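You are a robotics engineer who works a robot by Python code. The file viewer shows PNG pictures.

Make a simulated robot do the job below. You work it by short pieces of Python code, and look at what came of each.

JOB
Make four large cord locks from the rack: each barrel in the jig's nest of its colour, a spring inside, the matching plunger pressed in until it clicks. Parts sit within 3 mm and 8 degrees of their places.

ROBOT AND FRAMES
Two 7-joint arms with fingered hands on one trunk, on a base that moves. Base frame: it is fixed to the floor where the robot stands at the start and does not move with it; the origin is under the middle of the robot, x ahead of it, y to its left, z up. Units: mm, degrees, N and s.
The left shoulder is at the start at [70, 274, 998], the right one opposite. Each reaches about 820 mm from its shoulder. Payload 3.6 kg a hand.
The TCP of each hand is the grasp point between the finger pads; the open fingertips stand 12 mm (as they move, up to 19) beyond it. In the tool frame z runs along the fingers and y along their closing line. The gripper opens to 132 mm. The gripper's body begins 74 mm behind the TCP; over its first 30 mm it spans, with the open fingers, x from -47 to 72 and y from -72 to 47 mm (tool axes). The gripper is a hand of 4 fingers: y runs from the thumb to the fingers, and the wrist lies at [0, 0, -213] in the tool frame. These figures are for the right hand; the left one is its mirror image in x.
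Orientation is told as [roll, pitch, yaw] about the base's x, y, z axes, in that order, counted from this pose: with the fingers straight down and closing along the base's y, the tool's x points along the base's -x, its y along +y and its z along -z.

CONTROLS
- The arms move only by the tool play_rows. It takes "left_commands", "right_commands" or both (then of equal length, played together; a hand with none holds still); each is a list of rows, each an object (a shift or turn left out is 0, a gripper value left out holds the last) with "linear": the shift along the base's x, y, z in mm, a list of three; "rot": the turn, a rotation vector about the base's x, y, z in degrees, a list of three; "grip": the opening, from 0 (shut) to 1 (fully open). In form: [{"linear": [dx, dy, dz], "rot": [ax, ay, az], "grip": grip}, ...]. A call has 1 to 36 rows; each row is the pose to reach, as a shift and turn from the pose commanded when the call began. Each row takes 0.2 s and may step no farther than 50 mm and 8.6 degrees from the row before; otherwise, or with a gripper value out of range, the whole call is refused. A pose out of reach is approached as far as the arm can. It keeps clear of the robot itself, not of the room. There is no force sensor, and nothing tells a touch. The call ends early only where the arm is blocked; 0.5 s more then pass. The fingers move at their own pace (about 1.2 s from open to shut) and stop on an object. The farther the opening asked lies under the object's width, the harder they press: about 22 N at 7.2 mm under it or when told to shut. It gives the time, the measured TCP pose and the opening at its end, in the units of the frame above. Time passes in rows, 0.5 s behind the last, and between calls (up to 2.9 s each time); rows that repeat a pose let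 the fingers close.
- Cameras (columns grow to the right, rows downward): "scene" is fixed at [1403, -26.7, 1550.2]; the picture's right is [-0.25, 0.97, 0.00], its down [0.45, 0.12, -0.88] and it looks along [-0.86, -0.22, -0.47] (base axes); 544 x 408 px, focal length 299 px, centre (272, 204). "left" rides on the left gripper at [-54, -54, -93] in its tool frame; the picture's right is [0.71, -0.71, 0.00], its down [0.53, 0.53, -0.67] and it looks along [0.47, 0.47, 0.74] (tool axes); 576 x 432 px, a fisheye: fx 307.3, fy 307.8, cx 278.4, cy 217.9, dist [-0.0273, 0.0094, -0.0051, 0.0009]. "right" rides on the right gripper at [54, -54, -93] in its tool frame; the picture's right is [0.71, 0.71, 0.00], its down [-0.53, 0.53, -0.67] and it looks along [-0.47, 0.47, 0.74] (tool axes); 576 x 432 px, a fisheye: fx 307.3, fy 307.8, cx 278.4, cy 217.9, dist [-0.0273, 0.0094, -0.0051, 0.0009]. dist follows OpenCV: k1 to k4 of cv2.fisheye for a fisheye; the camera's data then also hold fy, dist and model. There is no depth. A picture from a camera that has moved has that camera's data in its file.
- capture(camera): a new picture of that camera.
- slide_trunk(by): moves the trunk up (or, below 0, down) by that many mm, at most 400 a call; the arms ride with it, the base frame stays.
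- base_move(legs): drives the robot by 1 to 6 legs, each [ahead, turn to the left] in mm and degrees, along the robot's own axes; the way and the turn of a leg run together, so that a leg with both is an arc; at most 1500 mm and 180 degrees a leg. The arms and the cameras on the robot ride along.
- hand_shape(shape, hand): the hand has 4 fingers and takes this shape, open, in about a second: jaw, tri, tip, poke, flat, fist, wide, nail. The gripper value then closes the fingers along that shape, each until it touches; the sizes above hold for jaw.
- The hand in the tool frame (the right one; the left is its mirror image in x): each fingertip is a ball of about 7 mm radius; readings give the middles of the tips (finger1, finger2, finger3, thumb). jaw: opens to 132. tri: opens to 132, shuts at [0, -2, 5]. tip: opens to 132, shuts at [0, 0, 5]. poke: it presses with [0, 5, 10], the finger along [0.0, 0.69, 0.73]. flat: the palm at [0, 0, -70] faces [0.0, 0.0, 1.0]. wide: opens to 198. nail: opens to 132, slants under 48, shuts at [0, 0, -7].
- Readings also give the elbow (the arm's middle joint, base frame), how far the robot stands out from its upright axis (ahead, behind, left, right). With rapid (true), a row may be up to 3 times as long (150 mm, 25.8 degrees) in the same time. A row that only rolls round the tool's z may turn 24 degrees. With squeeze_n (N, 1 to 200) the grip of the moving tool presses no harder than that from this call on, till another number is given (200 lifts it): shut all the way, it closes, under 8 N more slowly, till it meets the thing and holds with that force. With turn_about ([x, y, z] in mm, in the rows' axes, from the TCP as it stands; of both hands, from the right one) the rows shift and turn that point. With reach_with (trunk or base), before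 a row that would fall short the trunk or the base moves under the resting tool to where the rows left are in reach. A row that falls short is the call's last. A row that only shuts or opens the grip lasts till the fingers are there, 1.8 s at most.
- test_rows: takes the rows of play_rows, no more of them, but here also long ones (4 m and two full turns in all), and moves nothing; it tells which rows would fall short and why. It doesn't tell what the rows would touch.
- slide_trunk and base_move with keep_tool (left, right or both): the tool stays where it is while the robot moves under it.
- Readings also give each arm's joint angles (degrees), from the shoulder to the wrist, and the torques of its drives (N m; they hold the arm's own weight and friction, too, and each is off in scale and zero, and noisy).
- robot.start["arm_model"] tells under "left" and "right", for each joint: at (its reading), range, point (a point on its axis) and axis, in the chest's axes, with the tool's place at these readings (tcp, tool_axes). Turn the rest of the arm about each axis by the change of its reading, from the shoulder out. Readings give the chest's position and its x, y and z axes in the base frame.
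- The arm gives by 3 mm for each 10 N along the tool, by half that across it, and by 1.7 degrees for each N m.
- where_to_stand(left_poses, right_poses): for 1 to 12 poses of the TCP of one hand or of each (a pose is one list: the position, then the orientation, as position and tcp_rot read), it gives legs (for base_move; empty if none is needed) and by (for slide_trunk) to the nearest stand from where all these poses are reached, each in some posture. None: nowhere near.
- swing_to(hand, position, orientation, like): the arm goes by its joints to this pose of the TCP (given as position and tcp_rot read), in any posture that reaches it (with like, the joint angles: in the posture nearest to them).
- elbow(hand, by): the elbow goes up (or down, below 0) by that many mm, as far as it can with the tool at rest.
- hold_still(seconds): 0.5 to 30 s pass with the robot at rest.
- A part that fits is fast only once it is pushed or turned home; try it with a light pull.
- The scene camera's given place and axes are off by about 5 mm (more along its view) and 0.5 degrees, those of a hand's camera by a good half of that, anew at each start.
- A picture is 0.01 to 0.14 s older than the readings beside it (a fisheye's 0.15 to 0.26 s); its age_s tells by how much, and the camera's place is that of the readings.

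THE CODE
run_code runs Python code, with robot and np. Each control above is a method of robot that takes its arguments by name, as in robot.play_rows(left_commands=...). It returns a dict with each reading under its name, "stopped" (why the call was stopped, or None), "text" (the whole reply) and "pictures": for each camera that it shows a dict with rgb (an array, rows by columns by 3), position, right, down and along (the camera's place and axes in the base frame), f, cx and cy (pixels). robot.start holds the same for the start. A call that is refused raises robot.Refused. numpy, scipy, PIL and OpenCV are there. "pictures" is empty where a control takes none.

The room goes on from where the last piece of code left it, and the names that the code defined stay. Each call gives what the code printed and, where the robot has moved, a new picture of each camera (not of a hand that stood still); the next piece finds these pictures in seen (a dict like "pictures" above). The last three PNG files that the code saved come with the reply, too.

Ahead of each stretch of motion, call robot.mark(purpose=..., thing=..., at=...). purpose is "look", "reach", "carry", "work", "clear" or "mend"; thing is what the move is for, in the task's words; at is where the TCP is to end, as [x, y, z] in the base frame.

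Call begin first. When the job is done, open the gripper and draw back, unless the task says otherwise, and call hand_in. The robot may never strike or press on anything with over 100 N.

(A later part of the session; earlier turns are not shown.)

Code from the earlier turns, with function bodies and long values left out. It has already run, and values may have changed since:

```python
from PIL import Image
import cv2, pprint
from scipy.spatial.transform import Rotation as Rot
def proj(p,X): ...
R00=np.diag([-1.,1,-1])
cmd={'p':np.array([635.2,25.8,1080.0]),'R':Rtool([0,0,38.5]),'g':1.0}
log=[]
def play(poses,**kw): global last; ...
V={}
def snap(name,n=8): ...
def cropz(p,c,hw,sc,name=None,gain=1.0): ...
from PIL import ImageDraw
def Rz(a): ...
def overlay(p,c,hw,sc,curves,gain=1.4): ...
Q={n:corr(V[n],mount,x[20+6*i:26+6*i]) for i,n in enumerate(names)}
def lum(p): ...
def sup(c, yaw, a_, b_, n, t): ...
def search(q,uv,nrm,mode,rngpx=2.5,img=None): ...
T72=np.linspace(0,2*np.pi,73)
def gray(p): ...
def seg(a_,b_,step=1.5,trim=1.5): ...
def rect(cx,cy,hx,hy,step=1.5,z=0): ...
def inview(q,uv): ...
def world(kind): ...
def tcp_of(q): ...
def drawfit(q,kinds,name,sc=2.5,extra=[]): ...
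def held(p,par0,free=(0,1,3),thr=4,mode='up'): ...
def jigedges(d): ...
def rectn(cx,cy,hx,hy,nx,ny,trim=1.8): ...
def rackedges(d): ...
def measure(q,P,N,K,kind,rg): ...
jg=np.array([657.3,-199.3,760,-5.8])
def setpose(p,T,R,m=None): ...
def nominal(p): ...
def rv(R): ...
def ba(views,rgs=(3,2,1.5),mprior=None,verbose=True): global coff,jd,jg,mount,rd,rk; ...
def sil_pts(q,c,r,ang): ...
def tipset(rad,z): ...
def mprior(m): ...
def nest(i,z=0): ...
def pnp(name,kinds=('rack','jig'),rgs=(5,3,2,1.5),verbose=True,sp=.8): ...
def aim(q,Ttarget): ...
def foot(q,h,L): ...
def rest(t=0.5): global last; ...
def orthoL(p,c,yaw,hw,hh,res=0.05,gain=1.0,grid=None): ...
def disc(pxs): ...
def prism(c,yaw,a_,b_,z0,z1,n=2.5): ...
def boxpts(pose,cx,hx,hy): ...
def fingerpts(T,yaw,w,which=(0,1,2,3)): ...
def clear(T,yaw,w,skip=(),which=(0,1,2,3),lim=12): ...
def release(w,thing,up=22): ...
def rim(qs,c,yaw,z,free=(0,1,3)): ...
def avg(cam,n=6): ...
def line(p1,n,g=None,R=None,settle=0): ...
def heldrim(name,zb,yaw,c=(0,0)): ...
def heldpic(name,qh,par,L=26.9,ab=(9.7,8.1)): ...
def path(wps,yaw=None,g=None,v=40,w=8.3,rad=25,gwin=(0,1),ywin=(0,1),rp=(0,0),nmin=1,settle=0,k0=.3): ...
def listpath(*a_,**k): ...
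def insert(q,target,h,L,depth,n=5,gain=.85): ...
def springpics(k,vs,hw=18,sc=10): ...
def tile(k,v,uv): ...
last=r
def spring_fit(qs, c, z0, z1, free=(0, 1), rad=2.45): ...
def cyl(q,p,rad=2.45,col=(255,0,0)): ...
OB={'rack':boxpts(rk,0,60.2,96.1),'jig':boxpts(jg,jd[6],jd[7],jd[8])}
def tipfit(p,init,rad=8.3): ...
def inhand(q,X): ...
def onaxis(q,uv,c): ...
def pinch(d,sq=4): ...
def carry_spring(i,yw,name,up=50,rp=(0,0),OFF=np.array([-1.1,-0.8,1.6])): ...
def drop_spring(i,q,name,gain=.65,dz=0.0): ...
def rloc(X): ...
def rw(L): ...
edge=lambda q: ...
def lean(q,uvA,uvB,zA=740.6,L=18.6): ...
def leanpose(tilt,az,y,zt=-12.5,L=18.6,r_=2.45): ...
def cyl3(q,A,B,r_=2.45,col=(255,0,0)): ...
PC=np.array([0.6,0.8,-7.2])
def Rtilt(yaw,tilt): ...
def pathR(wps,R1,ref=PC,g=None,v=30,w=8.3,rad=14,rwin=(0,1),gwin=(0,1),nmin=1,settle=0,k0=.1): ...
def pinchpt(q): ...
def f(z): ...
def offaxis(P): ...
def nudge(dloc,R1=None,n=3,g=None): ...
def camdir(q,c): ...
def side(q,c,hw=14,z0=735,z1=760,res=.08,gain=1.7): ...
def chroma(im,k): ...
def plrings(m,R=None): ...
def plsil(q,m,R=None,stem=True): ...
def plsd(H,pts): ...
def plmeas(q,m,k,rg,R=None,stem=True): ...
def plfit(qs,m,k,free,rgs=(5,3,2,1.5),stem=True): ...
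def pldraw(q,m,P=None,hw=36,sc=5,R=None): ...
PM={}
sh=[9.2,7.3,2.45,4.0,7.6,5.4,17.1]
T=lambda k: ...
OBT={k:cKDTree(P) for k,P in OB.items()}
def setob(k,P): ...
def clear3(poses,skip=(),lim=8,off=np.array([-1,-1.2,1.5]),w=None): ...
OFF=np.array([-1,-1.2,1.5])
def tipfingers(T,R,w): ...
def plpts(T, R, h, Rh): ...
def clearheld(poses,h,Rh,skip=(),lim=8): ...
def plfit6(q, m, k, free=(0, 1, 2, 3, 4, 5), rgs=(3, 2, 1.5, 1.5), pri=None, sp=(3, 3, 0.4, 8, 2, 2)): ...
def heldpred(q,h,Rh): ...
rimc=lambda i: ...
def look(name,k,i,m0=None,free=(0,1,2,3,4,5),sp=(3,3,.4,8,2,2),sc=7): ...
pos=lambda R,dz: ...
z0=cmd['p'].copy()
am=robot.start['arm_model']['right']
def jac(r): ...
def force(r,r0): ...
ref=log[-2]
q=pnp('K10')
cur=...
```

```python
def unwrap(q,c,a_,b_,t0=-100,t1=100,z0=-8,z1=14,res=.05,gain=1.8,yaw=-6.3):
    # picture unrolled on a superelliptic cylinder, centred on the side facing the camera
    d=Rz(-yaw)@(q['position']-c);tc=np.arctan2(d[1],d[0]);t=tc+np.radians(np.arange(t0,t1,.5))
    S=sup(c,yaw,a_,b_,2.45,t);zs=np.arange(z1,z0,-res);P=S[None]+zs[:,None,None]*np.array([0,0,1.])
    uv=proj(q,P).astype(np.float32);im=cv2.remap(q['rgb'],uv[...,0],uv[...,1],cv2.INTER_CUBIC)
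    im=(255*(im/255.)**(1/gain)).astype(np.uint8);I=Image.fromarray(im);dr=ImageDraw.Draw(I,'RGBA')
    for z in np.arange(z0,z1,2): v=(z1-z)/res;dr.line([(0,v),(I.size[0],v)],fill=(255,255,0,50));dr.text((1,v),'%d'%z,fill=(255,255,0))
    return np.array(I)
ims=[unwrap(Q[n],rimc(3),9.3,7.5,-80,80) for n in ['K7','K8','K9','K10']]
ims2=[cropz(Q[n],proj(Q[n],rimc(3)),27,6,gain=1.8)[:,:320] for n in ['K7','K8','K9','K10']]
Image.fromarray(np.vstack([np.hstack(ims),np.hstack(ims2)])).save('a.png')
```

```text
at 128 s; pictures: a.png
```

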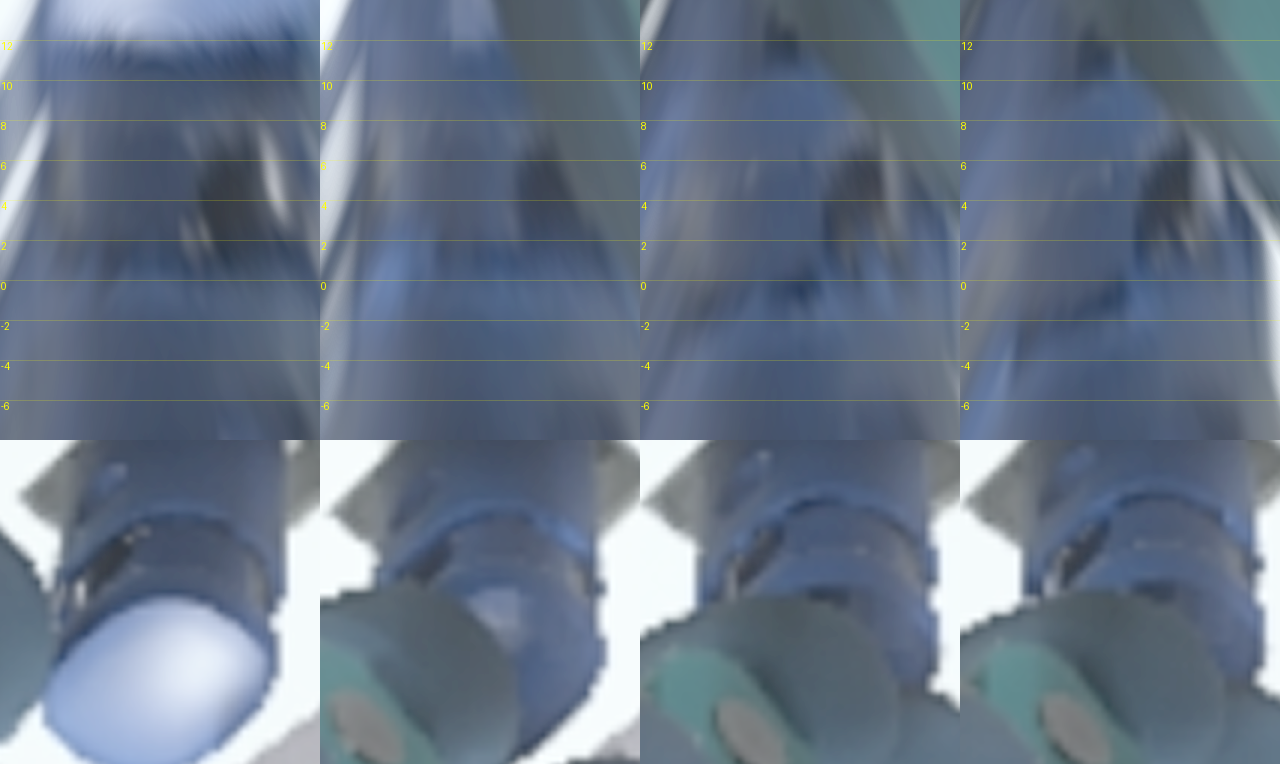

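```python
ims=[orthoL(Q['D2'],np.array([818,-141,745.]),90,22,12,res=.04,gain=1.8,grid=2),orthoL(Q['H2'],np.array([816,-14,745.]),22,22,12,res=.04,gain=1.8,grid=2)]
Image.fromarray(np.vstack(ims)).save('a.png')
ims=[orthoL(Q['D1'],np.array([818,-141,745.]),90,22,12,res=.04,gain=1.8,grid=2),orthoL(Q['E1'],np.array([816,-16,745.]),22,22,12,res=.04,gain=1.8,grid=2)]
Image.fromarray(np.vstack(ims)).save('b.png')
```

```text
at 128 s; pictures: a.png, b.png
```

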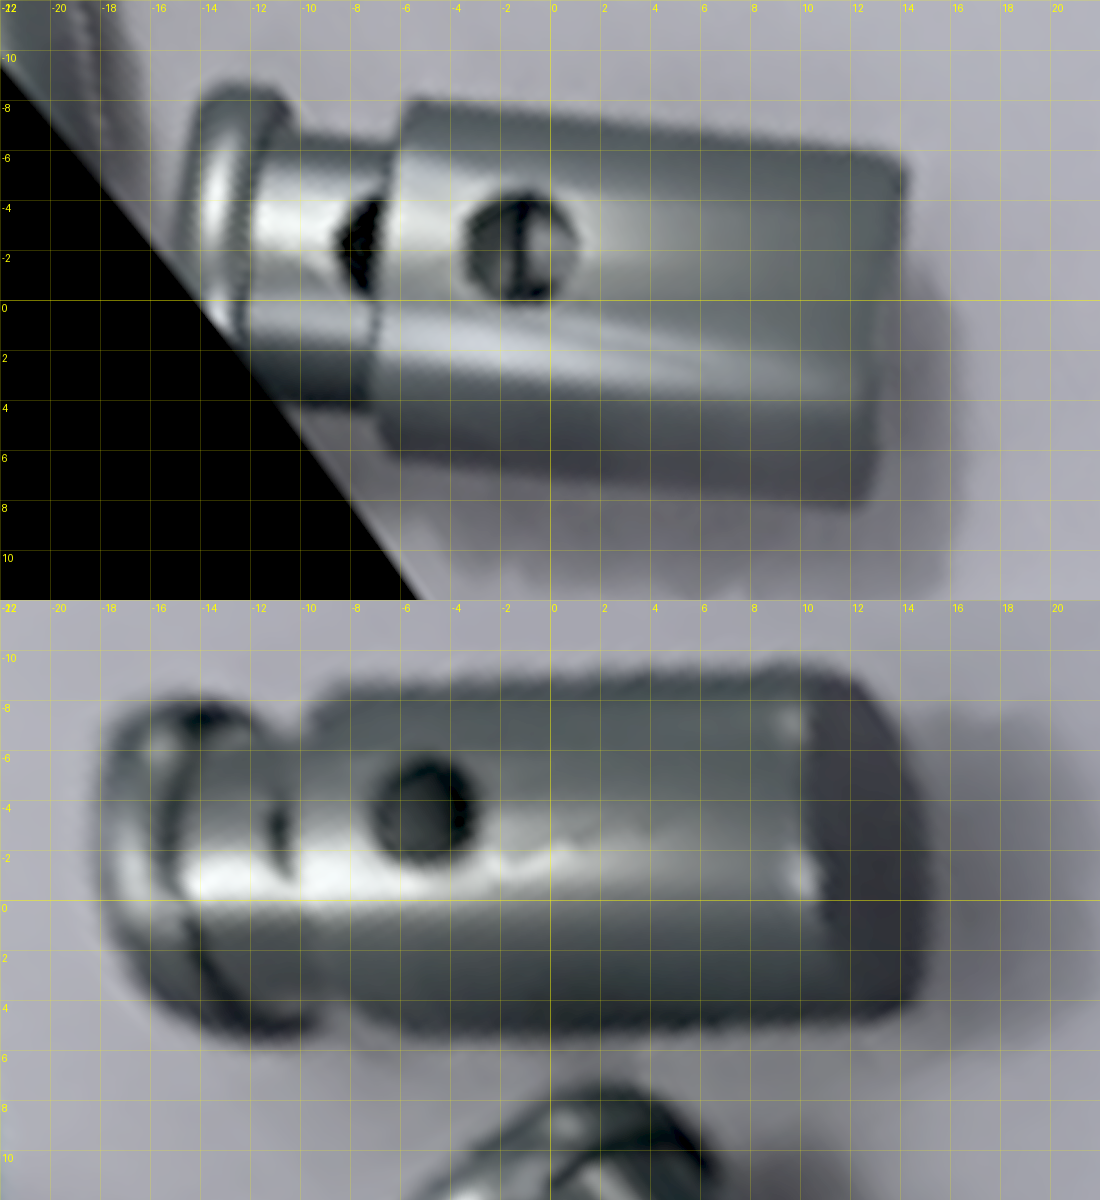

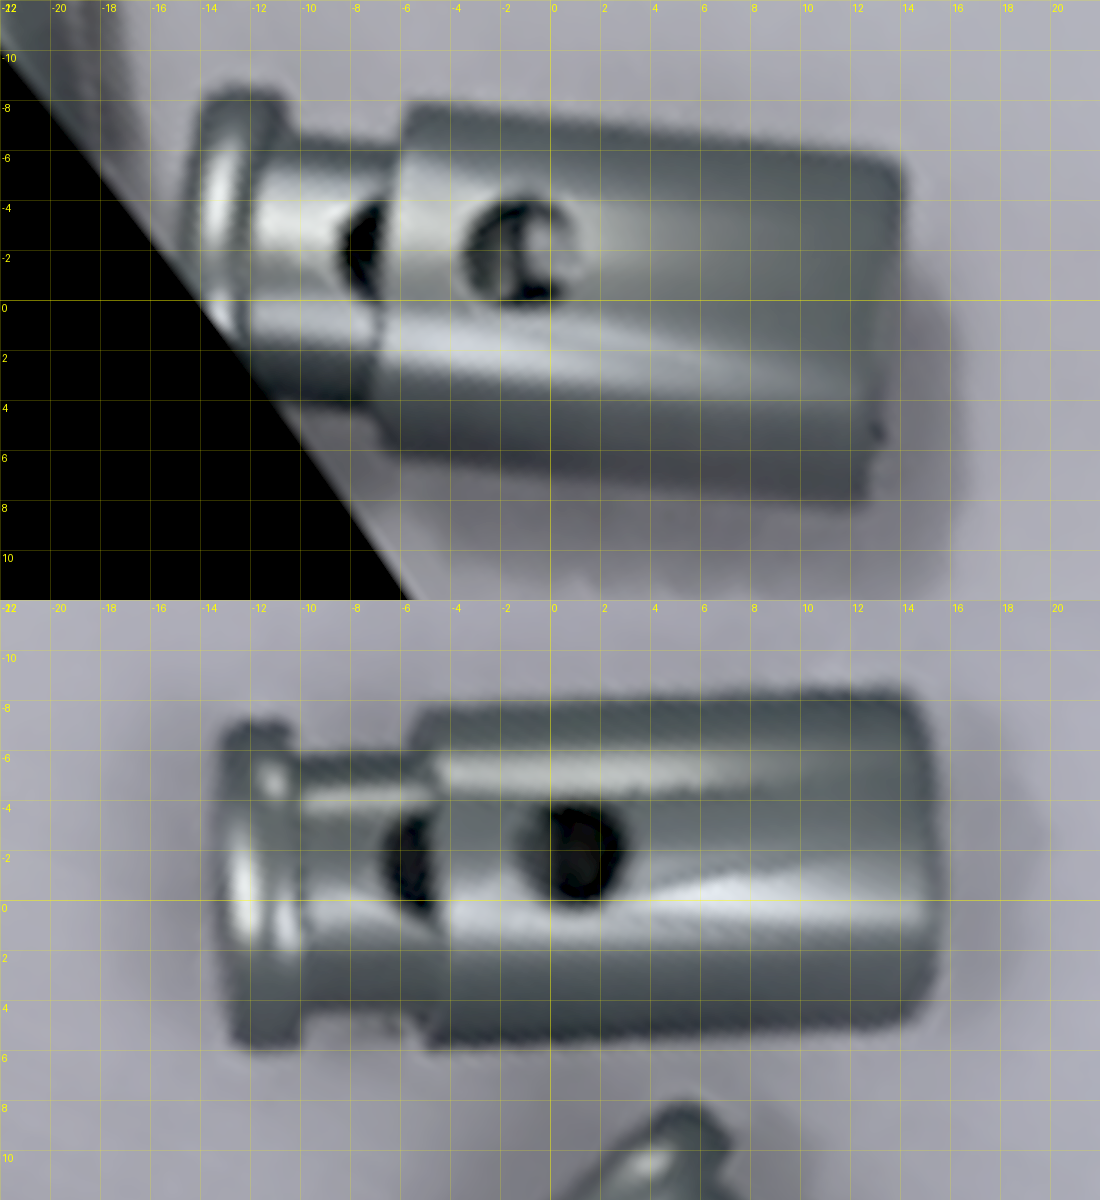

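```python
robot.mark(purpose="work",thing="check the blue plunger with a light pull",at=[float(v) for v in z0+[0,0,-13]])
ps=line(z0+[0,0,-1],5,settle=1)
ps=[(p,R,(0 if i<3 else 21/132)) for i,(p,R,g) in enumerate(ps)]
play(ps,squeeze_n=6)
q,e,mm,Rl=look('K11','blue',3,m0=np.r_[rimc(3)+[0,0,11.4],173.7,sh],sp=(.5,.5,3,8,2,2))
ns=['K7','K8','K10','K11']
ims=[unwrap(Q[n],rimc(3),9.3,7.5,-80,80) for n in ns]
ims2=[cropz(Q[n],proj(Q[n],rimc(3)),27,6,gain=1.8)[:,:320] for n in ns]
Image.fromarray(np.vstack([np.hstack(ims),np.hstack(ims2)])).save('b.png')
```

```text
t 129.5 stop None | pos [656.2, -179.4, 807.5] rot [-0.1, -0.1, -97.8] w 20.2 | cmd [ 657.82 -177.91  805.75] [  0.    0.  -97.7]
  tips [[93.2, -0.1, -7.1], [-0.3, 16.7, 4.6], [-95.5, 0.1, -10.2], [0.4, -17.2, 5.4]] q [73.2, 116.5, -72.8, 121.0, -74.4, 75.4, -112.1] tq [4.2, 5.36, 4.74, -0.83, 0.0, 0.17, 0.02]
K11 n [51, 201] rms 0.42 sd [0.1  0.11 0.12] | TCP [ 656.46 -179.44  807.2 ] [  0.18  -0.1  -97.74] -cmd [-1.36 -1.53  1.45]
pred [ 656.68 -179.89  789.19  173.7 ]
fit [ 657.28 -179.14  788.7   176.04   -0.25   -0.39] [0.29 0.35 0.63 2.23 1.6  1.65] 57
foot-rim [ 0.64  0.75 -6.19] top-rim [ 0.51  0.81 10.91]
at 130 s; pictures: scene, right, a.png, b.png
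```

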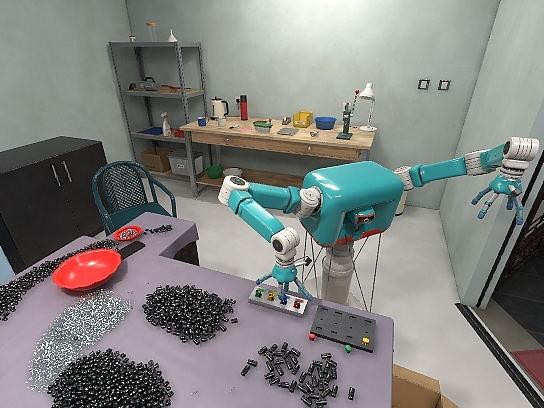

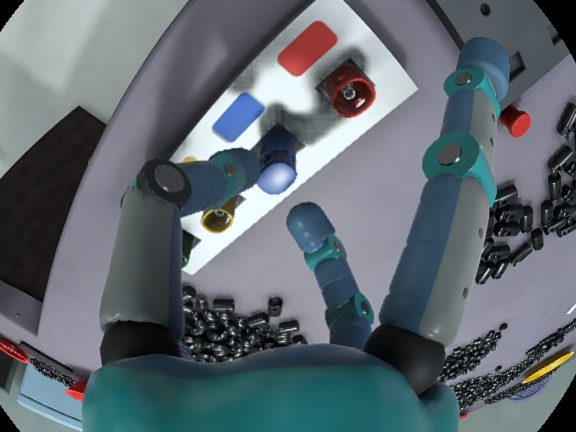

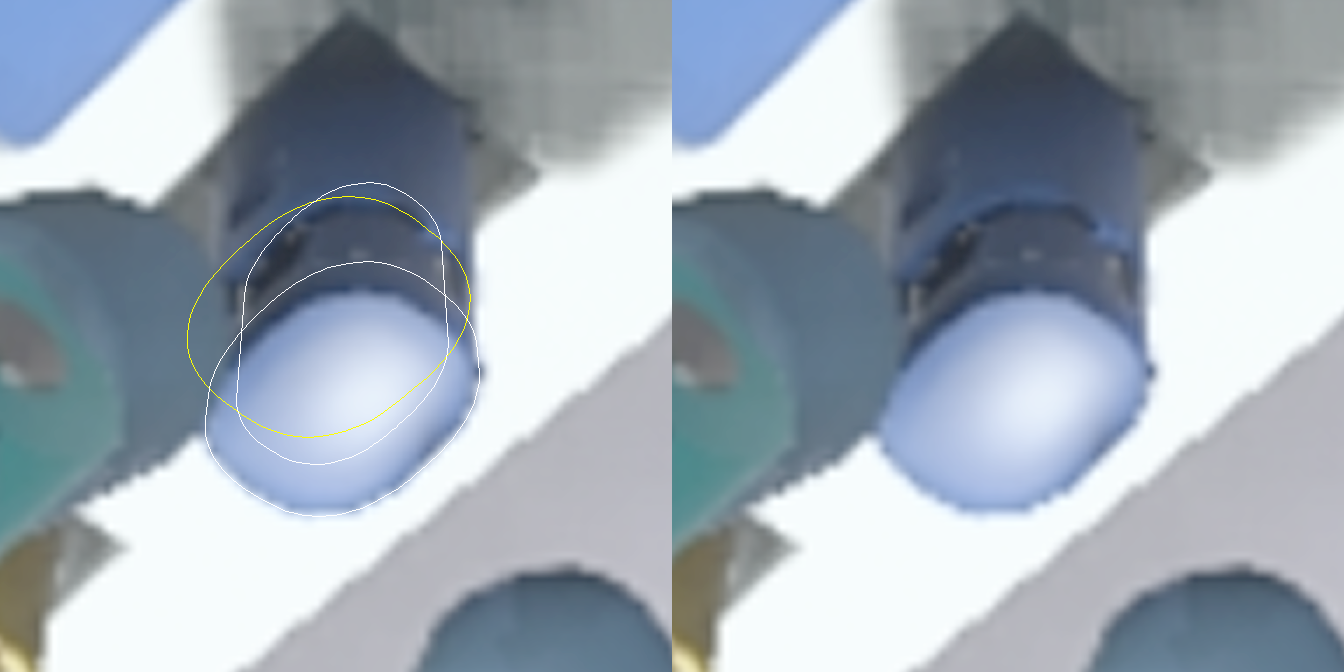

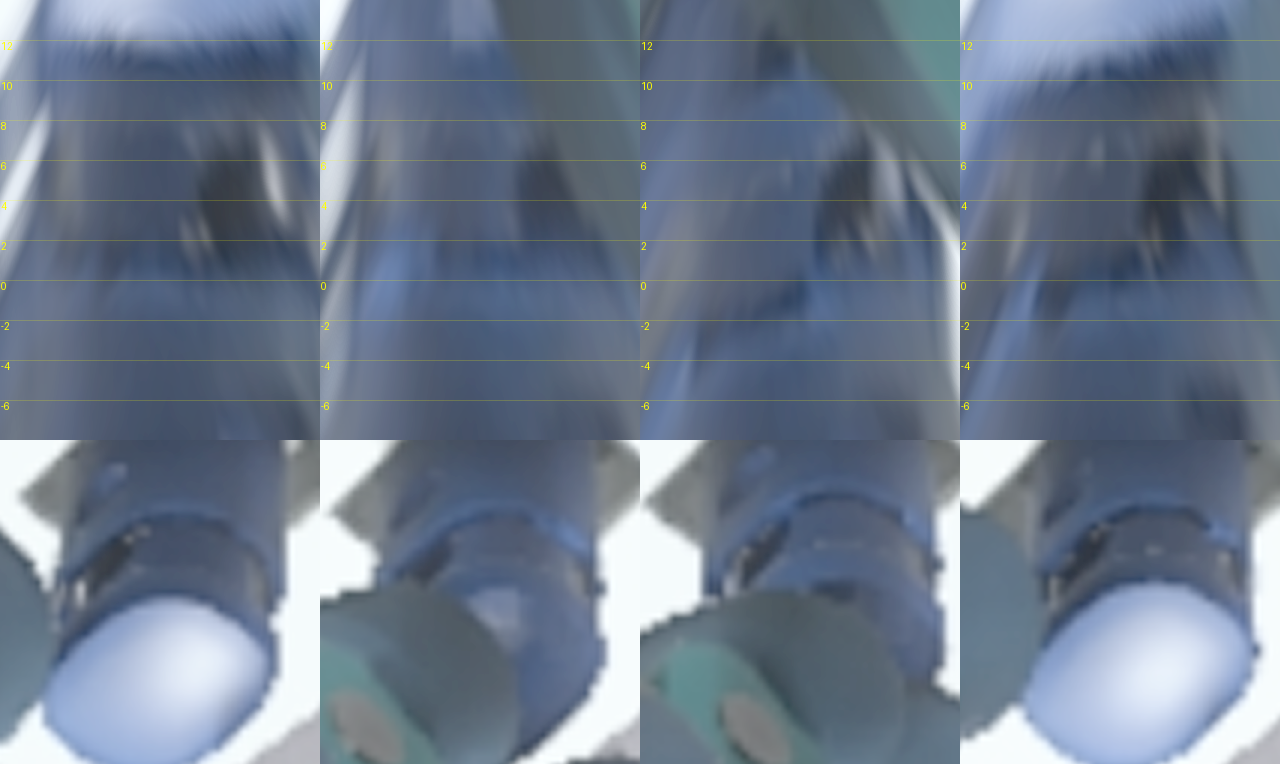

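```python
gp=mm[:3]+[0,0,-2.3]
tg=cmd['p']+gp-pinchpt(q);R=cmd['R'];print(tg)
ps=line(tg,4)+[(tg,R,w/132) for w in (17.5,14,10.5,10.5)]
play(ps,squeeze_n=6)
snap('K12');q12=pnp('K12');print(pinchpt(q12)-gp)
play(line(tg+[0,0,4.5],3,settle=1))
snap('K13');q13=pnp('K13');print(pinchpt(q13)-gp)
ns=['K11','K12','K13']
Image.fromarray(np.hstack([overlay(Q[n],proj(Q[n],rimc(3)),40,6,[(proj(Q[n],sup(rimc(3)+[.5,.7,0],-6.3,9.75,8.1,2.5,T72)),(255,255,0))],gain=1.8) for n in ns])).save('a.png')
```

```text
[ 657.91 -176.9   792.15]
t 132.1 stop None | pos [657.2, -177.9, 794.4] rot [-0.1, -0.1, -97.8] w 16.9 | cmd [ 657.91 -176.9   792.15] [  0.    0.  -97.7]
  tips [[82.9, 0.2, 1.7], [-0.4, 12.0, 4.2], [-84.8, -0.1, -0.1], [-0.7, -13.3, 3.6]] q [71.9, 115.5, -73.8, 121.1, -75.8, 73.3, -111.5] tq [4.85, 5.82, 4.62, -1.08, 0.04, 0.22, 0.04]
K12 n [85, 193] rms 0.44 sd [0.07 0.08 0.12] | TCP [ 656.79 -177.9   793.08] [  0.17  -0.11 -97.75] -cmd [-1.12 -1.    0.93]
[ 0.24  0.53 -0.52]
t 133.2 stop None | pos [656.6, -178.9, 799.1] rot [-0.1, -0.1, -97.8] w 16.4 | cmd [ 657.91 -176.9   796.65] [  0.    0.  -97.7]
  tips [[83.8, -0.1, 0.7], [-0.4, 12.0, 4.2], [-76.8, -0.4, 3.6], [-0.7, -13.3, 3.6]] q [72.2, 115.9, -73.3, 121.0, -75.2, 74.0, -111.8] tq [4.65, 5.58, 4.66, -1.03, 0.02, 0.21, 0.03]
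K13 n [87, 184] rms 0.43 sd [0.08 0.09 0.12] | TCP [ 656.23 -178.72  797.45] [  0.14  -0.14 -97.75] -cmd [-1.68 -1.82  0.8 ]
[-0.33 -0.3   3.85]
at 133 s; pictures: scene, right, a.png
```

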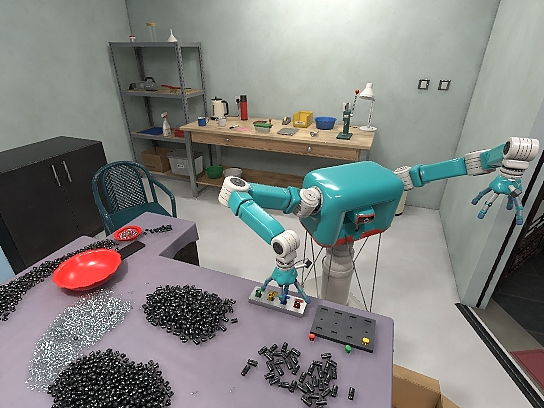

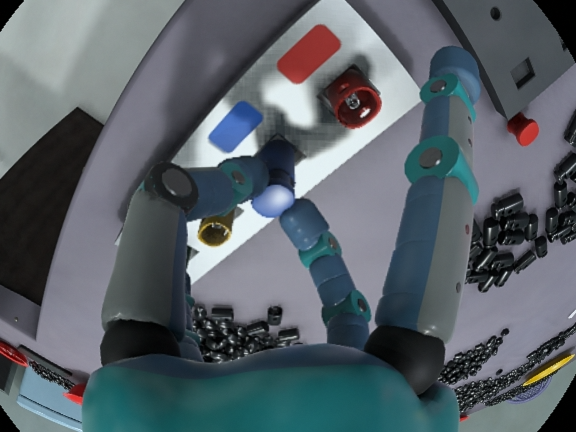

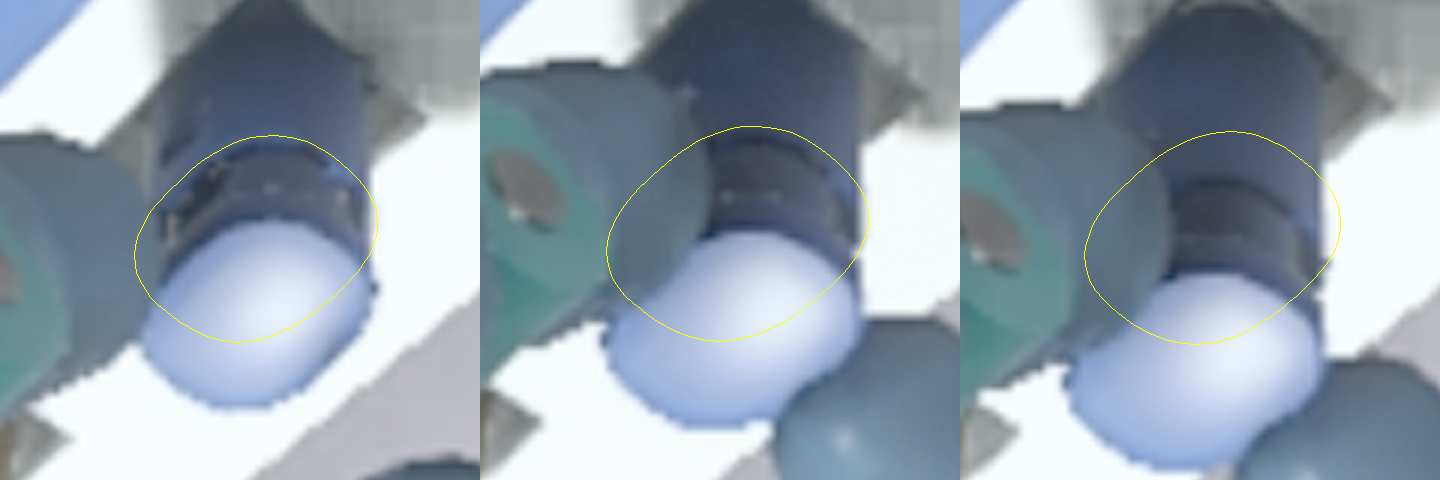

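```python
robot.mark(purpose="work",thing="set the blue lock back in its nest",at=[float(v) for v in tg+[0,0,-1]])
p1=tg+[0.2,0.2,-0.9]
play(line(p1,3,settle=1))
snap('K14');q14=pnp('K14');print(pinchpt(q14)-gp,force(log[-1],log[-2]))
Image.fromarray(np.hstack([overlay(Q[n],proj(Q[n],rimc(3)),40,6,[(proj(Q[n],sup(rimc(3)+[.5,.7,0],-6.3,9.75,8.1,2.5,T72)),(255,255,0))],gain=1.8) for n in ['K12','K14']])).save('a.png')
setob('pb',prism(rimc(3),-6.3,9.2,7.3,778,789.2))
Rr=Rtilt(189,5)
gr=PM['red'][:3]+[0,0,-2.2]
fin=[(gr-OFF-Rr@R00@PC,Rr,25/132)];print(clear3(fin),clear3(fin,w=0,skip=('red',)))
```

```text
t 134.1 stop None | pos [657.1, -178.9, 794.6] rot [-0.1, -0.1, -97.8] w 16.4 | cmd [ 658.11 -176.7   791.25] [  0.    0.  -97.7]
  tips [[83.8, -0.1, 0.7], [-0.4, 12.0, 4.2], [-74.7, 0.1, 4.1], [-0.7, -13.3, 3.6]] q [71.6, 115.6, -73.6, 121.3, -75.8, 73.2, -111.4] tq [4.73, 5.83, 4.48, -0.94, 0.13, 0.23, -0.01]
K14 n [86, 185] rms 0.43 sd [0.07 0.08 0.12] | TCP [ 656.19 -177.79  793.12] [  0.18  -0.12 -97.77] -cmd [-1.91 -1.09  1.87]
[-0.36  0.63 -0.47] [-0.51  0.1   0.26]
{('red', 'f2'): (2.0, 0), ('rack', 'th'): (5.0, 0), ('red', 'th'): (3.6, 0)} {('rack', 'f3'): (4.1, 0), ('table', 'f3'): (5.9, 0)}
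at 134 s; pictures: scene, right, a.png
```

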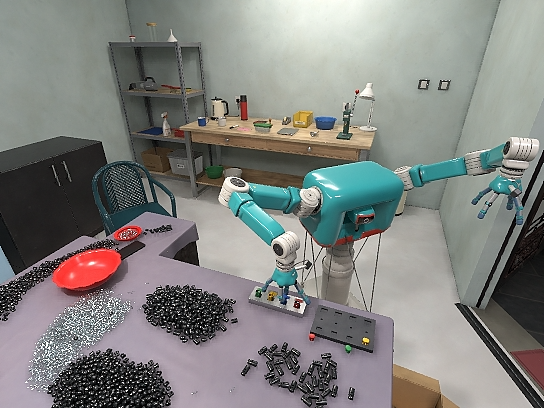

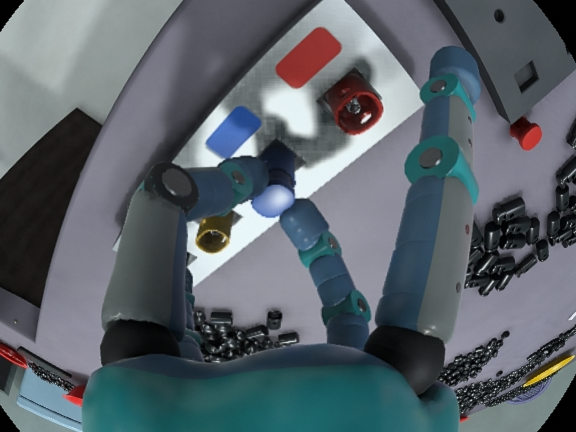

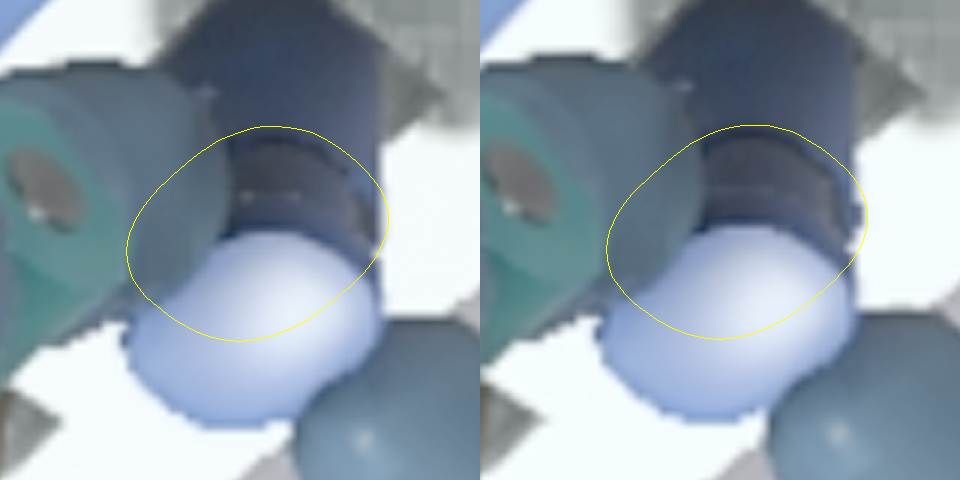

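```python
robot.mark(purpose="clear",thing="blue cord lock",at=[float(v) for v in cmd['p']+[0,0,22]])
play([(cmd['p'],cmd['R'],26/132)])
hov=gr-OFF+[0,0,17]
P0=cmd['p']+cmd['R']@R00@PC
ps=pathR([P0+[1,1,24],hov+[-14,-14,30],hov],Rr,v=34,rwin=(0.16,.92),settle=1,rad=18)
print(len(ps),clear3(ps))
assert min(v[0] for k,v in clear3(ps[1:],skip=('pb',),lim=30).items())>3
robot.mark(purpose="reach",thing="red plunger",at=[float(v) for v in fin[0][0]])
play(ps);cmd['yaw']=189
def lookp(name,k,sc=6):
    snap(name);q=pnp(name)
    m,sd,rm,n,M=plfit([q],PM[k],k,(0,1,3),rgs=(3,2,1.5),stem=k!='yellow');print(m[:4],sd,rm,n)
    gp=m[:3]+[0,0,-2.2];print('pinch-target',pinchpt(q)-gp,'in hand',inhand(q,gp))
    Image.fromarray(pldraw(q,m,M[0],hw=70,sc=sc)).save('a.png');return q,m,gp
q,m,gp=lookp('L1','red')
```

```text
t 135.4 stop None | pos [657.1, -178.9, 794.5] rot [-0.1, -0.1, -97.8] w 25.1 | cmd [ 658.11 -176.7   791.25] [  0.    0.  -97.7]
  tips [[91.3, 0.4, -5.2], [-0.2, 18.7, 5.5], [-91.6, -0.2, -6.0], [-0.5, -19.0, 5.1]] q [71.7, 115.6, -73.6, 121.3, -75.8, 73.1, -111.4] tq [4.66, 5.83, 4.31, -1.17, 0.03, 0.24, 0.04]
13 {('pb', 'f2'): (6.4, 0), ('pb', 'th'): (5.6, 0)}
t 138.2 stop None | pos [765.6, -64.9, 779.4] rot [0.1, 5.2, -170.9] w 24.2 | cmd [766.37 -63.52 777.07] [   0.    5. -171.]
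  tips [[95.7, -0.1, -10.0], [0.3, 21.0, 5.5], [-96.1, 0.2, -9.0], [0.7, -19.6, 6.5]] q [78.7, 88.6, -73.5, 95.6, -84.9, 78.8, -35.3] tq [10.48, 6.02, 5.14, -0.53, -0.02, 0.26, -0.05]
L1 n [213, 49] rms 0.45 sd [0.1  0.13 0.19] | TCP [766.09 -64.57 779.08] [   0.16    5.31 -170.74] -cmd [-0.28 -1.05  2.  ]
[765.66 -65.3  756.55   2.07] [0.03 0.04 0.98] 0.3245906008309378 [84]
pinch-target [ 0.63 -0.07 17.51] in hand [  2.83   0.58 -24.57]
at 138 s; pictures: scene, right, a.png
```

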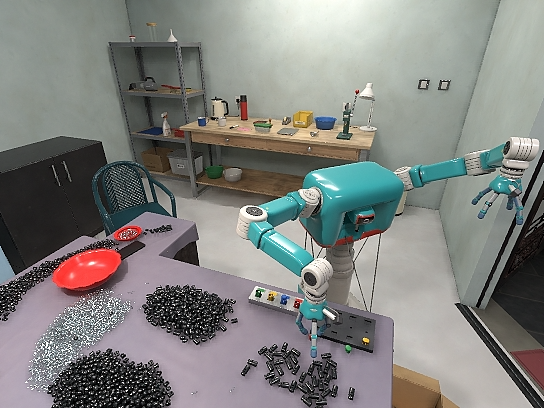

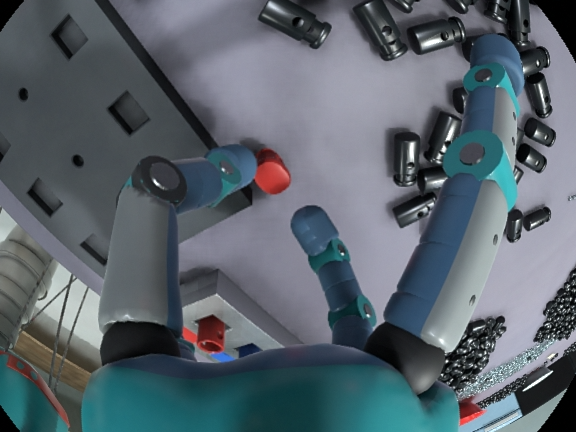

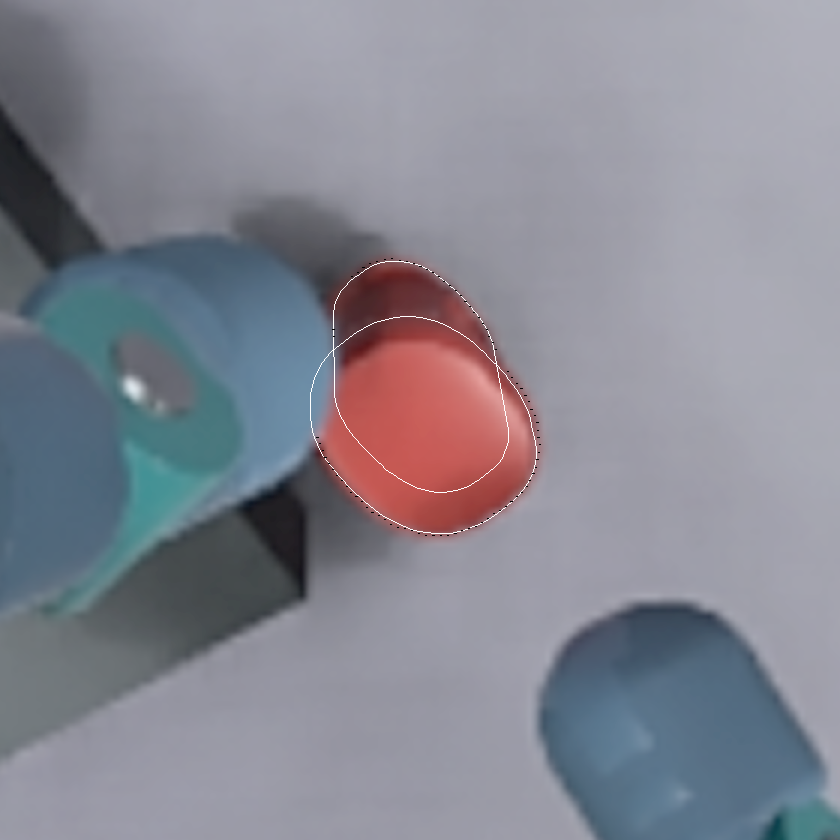

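```python
PM['red'][:2]=m[:2]
Pc=cmd['p']+cmd['R']@R00@PC+(gp-pinchpt(q))+[0.45,0.2,0]
play(pathR([Pc],Rtilt(188,5),nmin=4,settle=1,k0=0));cmd['yaw']=188
q,m,gp=lookp('L2','red')
```

```text
t 139.4 stop None | pos [764.7, -65.3, 762.3] rot [0.2, 5.0, -171.8] w 24.2 | cmd [766.2  -63.25 759.57] [   0.    5. -172.]
  tips [[95.7, -0.1, -10.0], [0.3, 21.0, 5.5], [-96.1, 0.2, -9.0], [0.7, -19.6, 6.5]] q [77.1, 87.9, -74.1, 95.5, -85.9, 76.9, -34.0] tq [9.95, 7.02, 5.24, -0.16, -0.01, 0.18, -0.02]
L2 n [223, 25] rms 0.5 sd [0.1  0.1  0.16] | TCP [765.85 -64.25 762.41] [   0.15    5.13 -171.97] -cmd [-0.35 -1.    2.84]
[765.69 -65.55 756.55   3.46] [0.03 0.04 0.99] 0.39302933049626254 [108]
pinch-target [0.32 0.49 0.84] in hand [ 1.06  1.24 -8.  ]
at 139 s; pictures: scene, right, a.png
```

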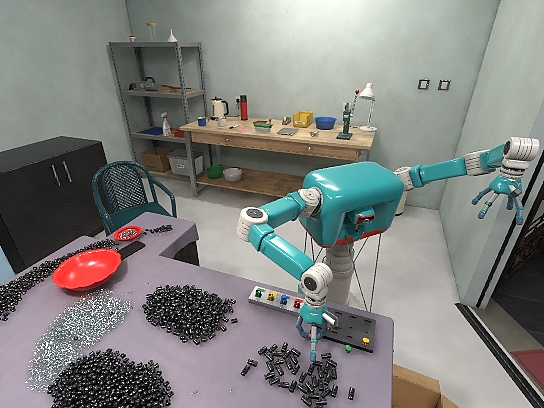

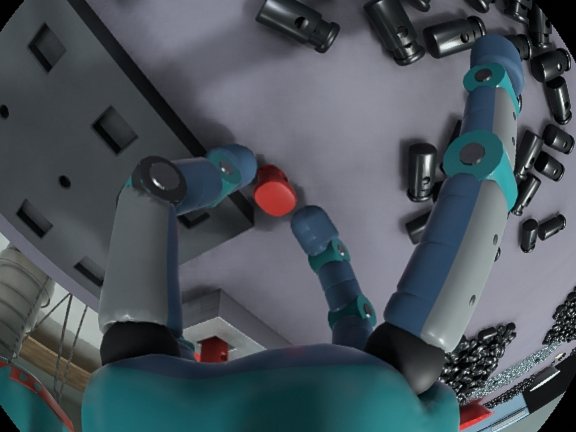

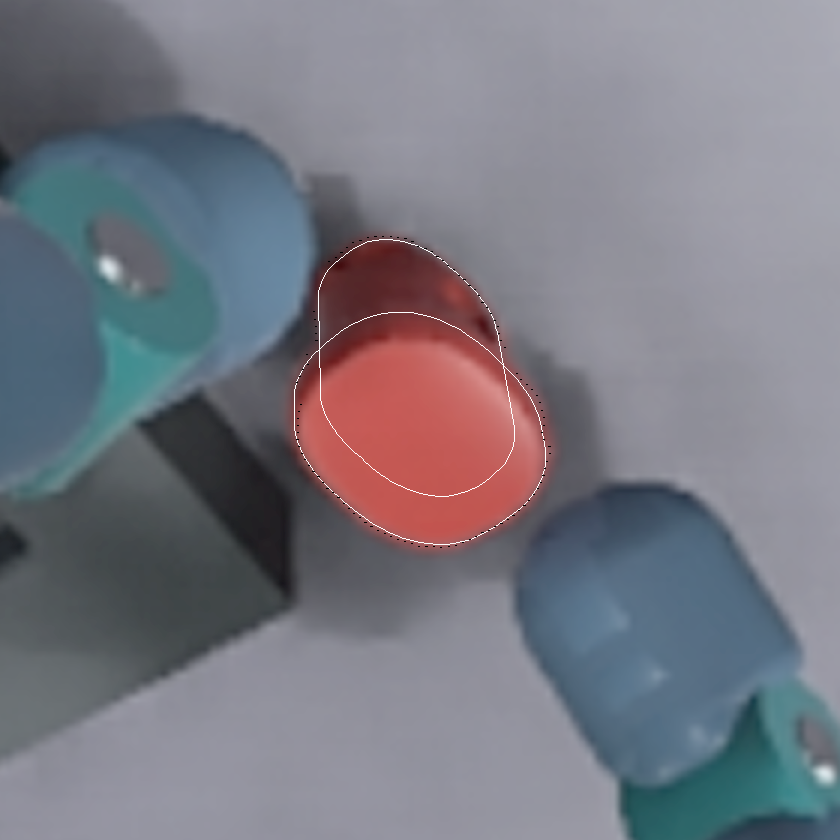

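```python
p1=cmd['p']+[-0.6,-0.3,-1.0];R=cmd['R']
ps=[(p1,R,w/132) for w in (22,18.5,15,13,13)]
play(ps,squeeze_n=6)
robot.mark(purpose="carry",thing="red plunger into the red barrel",at=[float(v) for v in nest(4,32)])
play(line(p1+[0,0,26],4,settle=1))
snap('L3');q=pnp('L3')
m0=np.r_[pinchpt(q)+[0,0,2.2],4,sh]
e,sd,mm,Rl,P=plfit6(q,m0,'red',sp=(3,3,.6,15,5,5),rgs=(5,3,2,1.5));print(m0[:4],e,sd,len(P))
h=inhand(q,mm[:3]);Rh=(q['TR']@R00).T@Rl@Rz(mm[3]);print(h,rv(Rh))
Image.fromarray(pldraw(q,mm,P,hw=70,sc=6,R=Rl)).save('a.png')
```

```text
t 141.1 stop None | pos [765.1, -63.6, 760.3] rot [0.2, 5.0, -171.7] w 22.3 | cmd [765.6  -63.55 758.57] [   0.    5. -172.]
  tips [[78.0, -0.1, 3.2], [0.3, 13.5, 2.8], [-79.9, -0.7, 1.9], [-0.3, -15.6, 4.1]] q [77.0, 87.8, -74.1, 95.7, -86.0, 76.8, -33.8] tq [10.58, 6.36, 5.26, -0.45, -0.04, 0.17, 0.05]
t 142.2 stop None | pos [764.7, -63.5, 787.1] rot [0.2, 5.0, -171.7] w 22.3 | cmd [765.6  -63.55 784.57] [   0.    5. -172.]
  tips [[76.0, 0.0, 3.4], [0.3, 13.5, 2.8], [-76.0, -0.3, 4.1], [-0.3, -15.6, 4.1]] q [79.1, 88.7, -72.6, 95.6, -84.7, 80.2, -34.3] tq [9.98, 6.65, 5.16, -0.69, 0.01, 0.19, -0.02]
L3 n [228, 50] rms 0.42 sd [0.1  0.13 0.19] | TCP [764.54 -63.76 784.43] [   0.24    5.23 -171.89] -cmd [-1.06 -0.21 -0.14]
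[764.72 -64.57 779.41   4.  ] [765.02 -64.46 780.26   6.97   1.     0.59] [0.24 0.42 0.47 1.44 1.58 0.58] 86
[ 0.01  0.74 -4.19] [ -8.87   1.96 178.59]
at 142 s; pictures: scene, right, a.png
```

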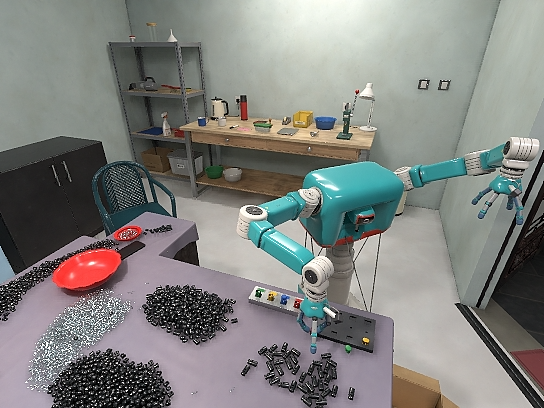

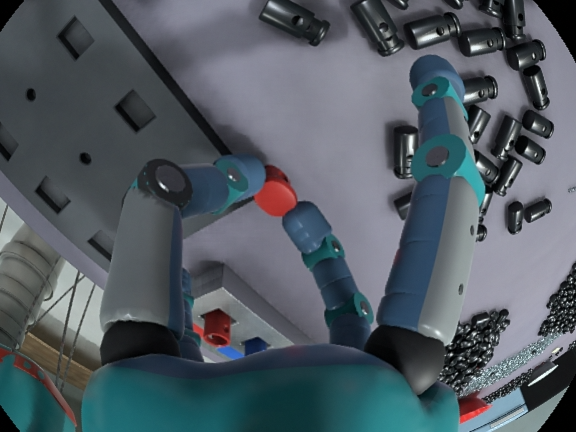

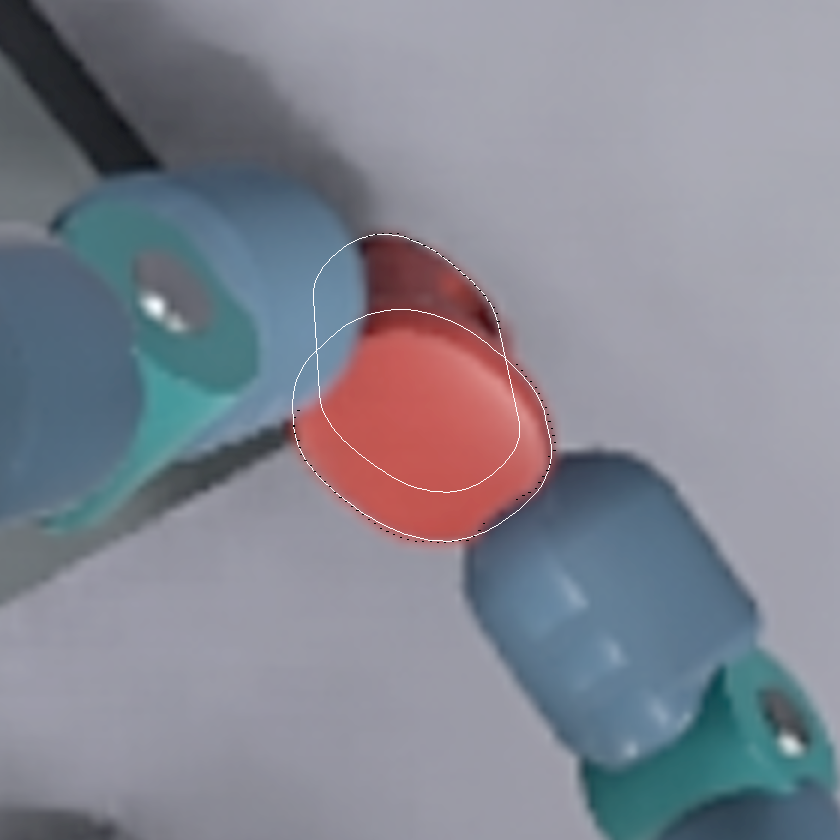

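```python
OB.pop('red');OBT.pop('red')
def carry(i,yaw,tilt,up,v=32):
    Rp=Rtilt(yaw,tilt);top=rimc(i)+[0,0,4+17.1]
    tp=top-OFF-Rp@R00@(h-PC);P0=cmd['p']+cmd['R']@R00@PC;u=(tp-P0)*[1,1,0];u/=np.linalg.norm(u)
    a_=P0+u*14;a_[2]=tp[2]+up
    ps=pathR([a_,tp-u*14+[0,0,up],tp],Rp,v=v,rwin=(.1,.9),settle=1,rad=18)
    print(len(ps),clear3(ps,w=0),clearheld(ps,h,Rh));return ps
ps=carry(4,174.6,5,11)
play(ps);cmd['yaw']=174.6
q,e,mm,Rl=look('L4','red',4)
```

```text
9 {} {'n4': (3.6, 7)}
t 144.2 stop None | pos [661.4, -131.0, 801.3] rot [0.0, 5.0, 174.6] w 22.3 | cmd [ 662.64 -129.37  801.57] [  0.    5.  174.6]
  tips [[76.0, 0.0, 3.4], [0.3, 13.5, 2.8], [-76.0, -0.3, 4.1], [-0.3, -15.6, 4.1]] q [75.3, 109.0, -70.7, 123.6, -81.8, 76.5, -12.5] tq [5.66, 5.83, 4.37, -1.25, 0.0, 0.19, 0.04]
L4 n [112, 129] rms 0.26 sd [0.1  0.1  0.15] | TCP [ 661.21 -129.74  802.14] [ -0.2    5.03 174.91] -cmd [-1.44 -0.37  0.57]
pred [ 661.5  -130.5   797.96   -6.18]
fit [ 661.67 -130.43  798.21   -7.38    1.24    0.76] [0.26 0.29 0.37 2.24 1.73 1.16] 53
foot-rim [-0.62  1.23  3.32] top-rim [-0.36  0.89 20.42]
at 144 s; pictures: scene, right, a.png
```

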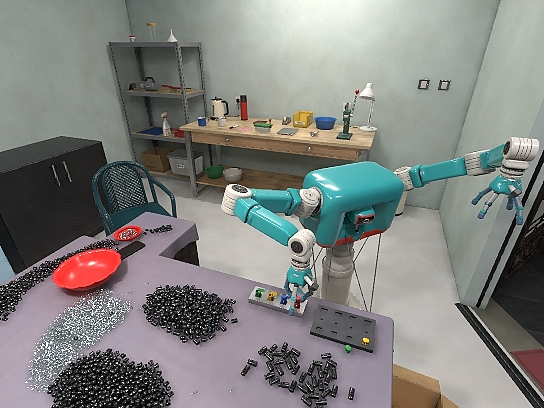

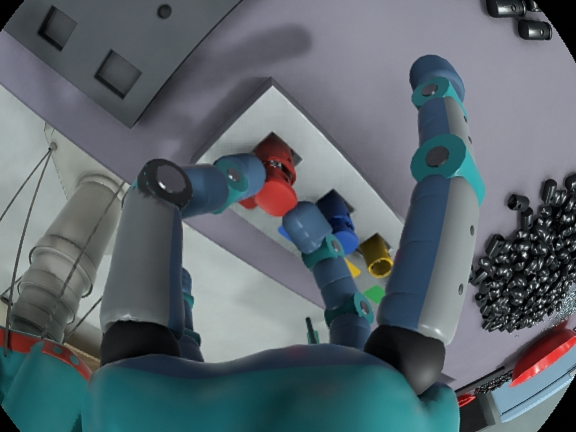

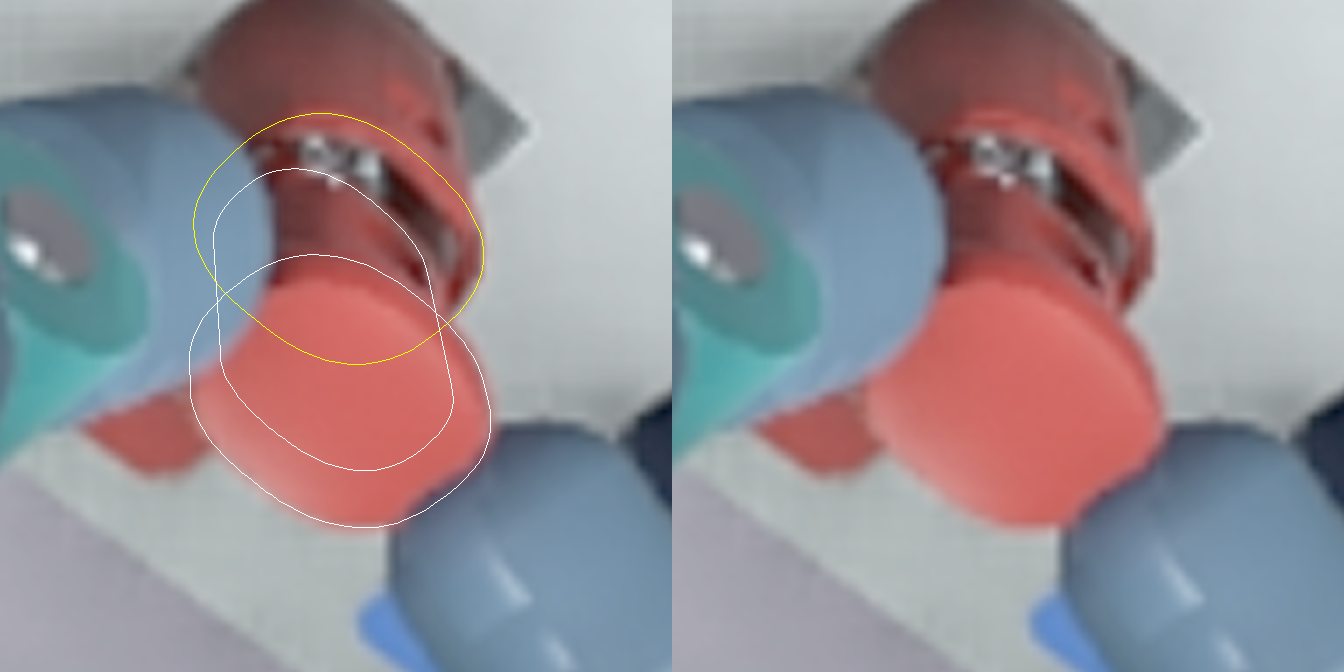

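```python
tg=cmd['p']+Rz(jg[3])@[0.55,-0.95,-2.0]
play(line(tg,2,settle=1))
q,e,mm,Rl=look('L5','red',4)
```

```text
t 144.9 stop None | pos [660.8, -132.5, 799.8] rot [0.1, 5.0, 174.6] w 22.3 | cmd [ 663.09 -130.38  799.57] [  0.    5.  174.6]
  tips [[76.0, 0.0, 3.4], [0.3, 13.5, 2.8], [-76.0, -0.3, 4.1], [-0.3, -15.6, 4.1]] q [75.0, 109.2, -70.9, 123.7, -82.0, 76.0, -12.6] tq [5.69, 5.85, 4.68, -1.0, -0.08, 0.1, 0.01]
L5 n [112, 132] rms 0.28 sd [0.1  0.1  0.14] | TCP [ 661.05 -131.34  800.75] [ -0.1    5.01 174.43] -cmd [-2.04 -0.96  1.18]
pred [ 661.33 -132.11  796.57   -6.67]
fit [ 661.57 -132.04  796.87   -8.91    1.8     0.95] [0.25 0.28 0.35 2.16 1.67 1.11] 58
foot-rim [-0.62 -0.23  1.99] top-rim [-0.28 -0.73 19.08]
at 145 s; pictures: scene, a.png
```

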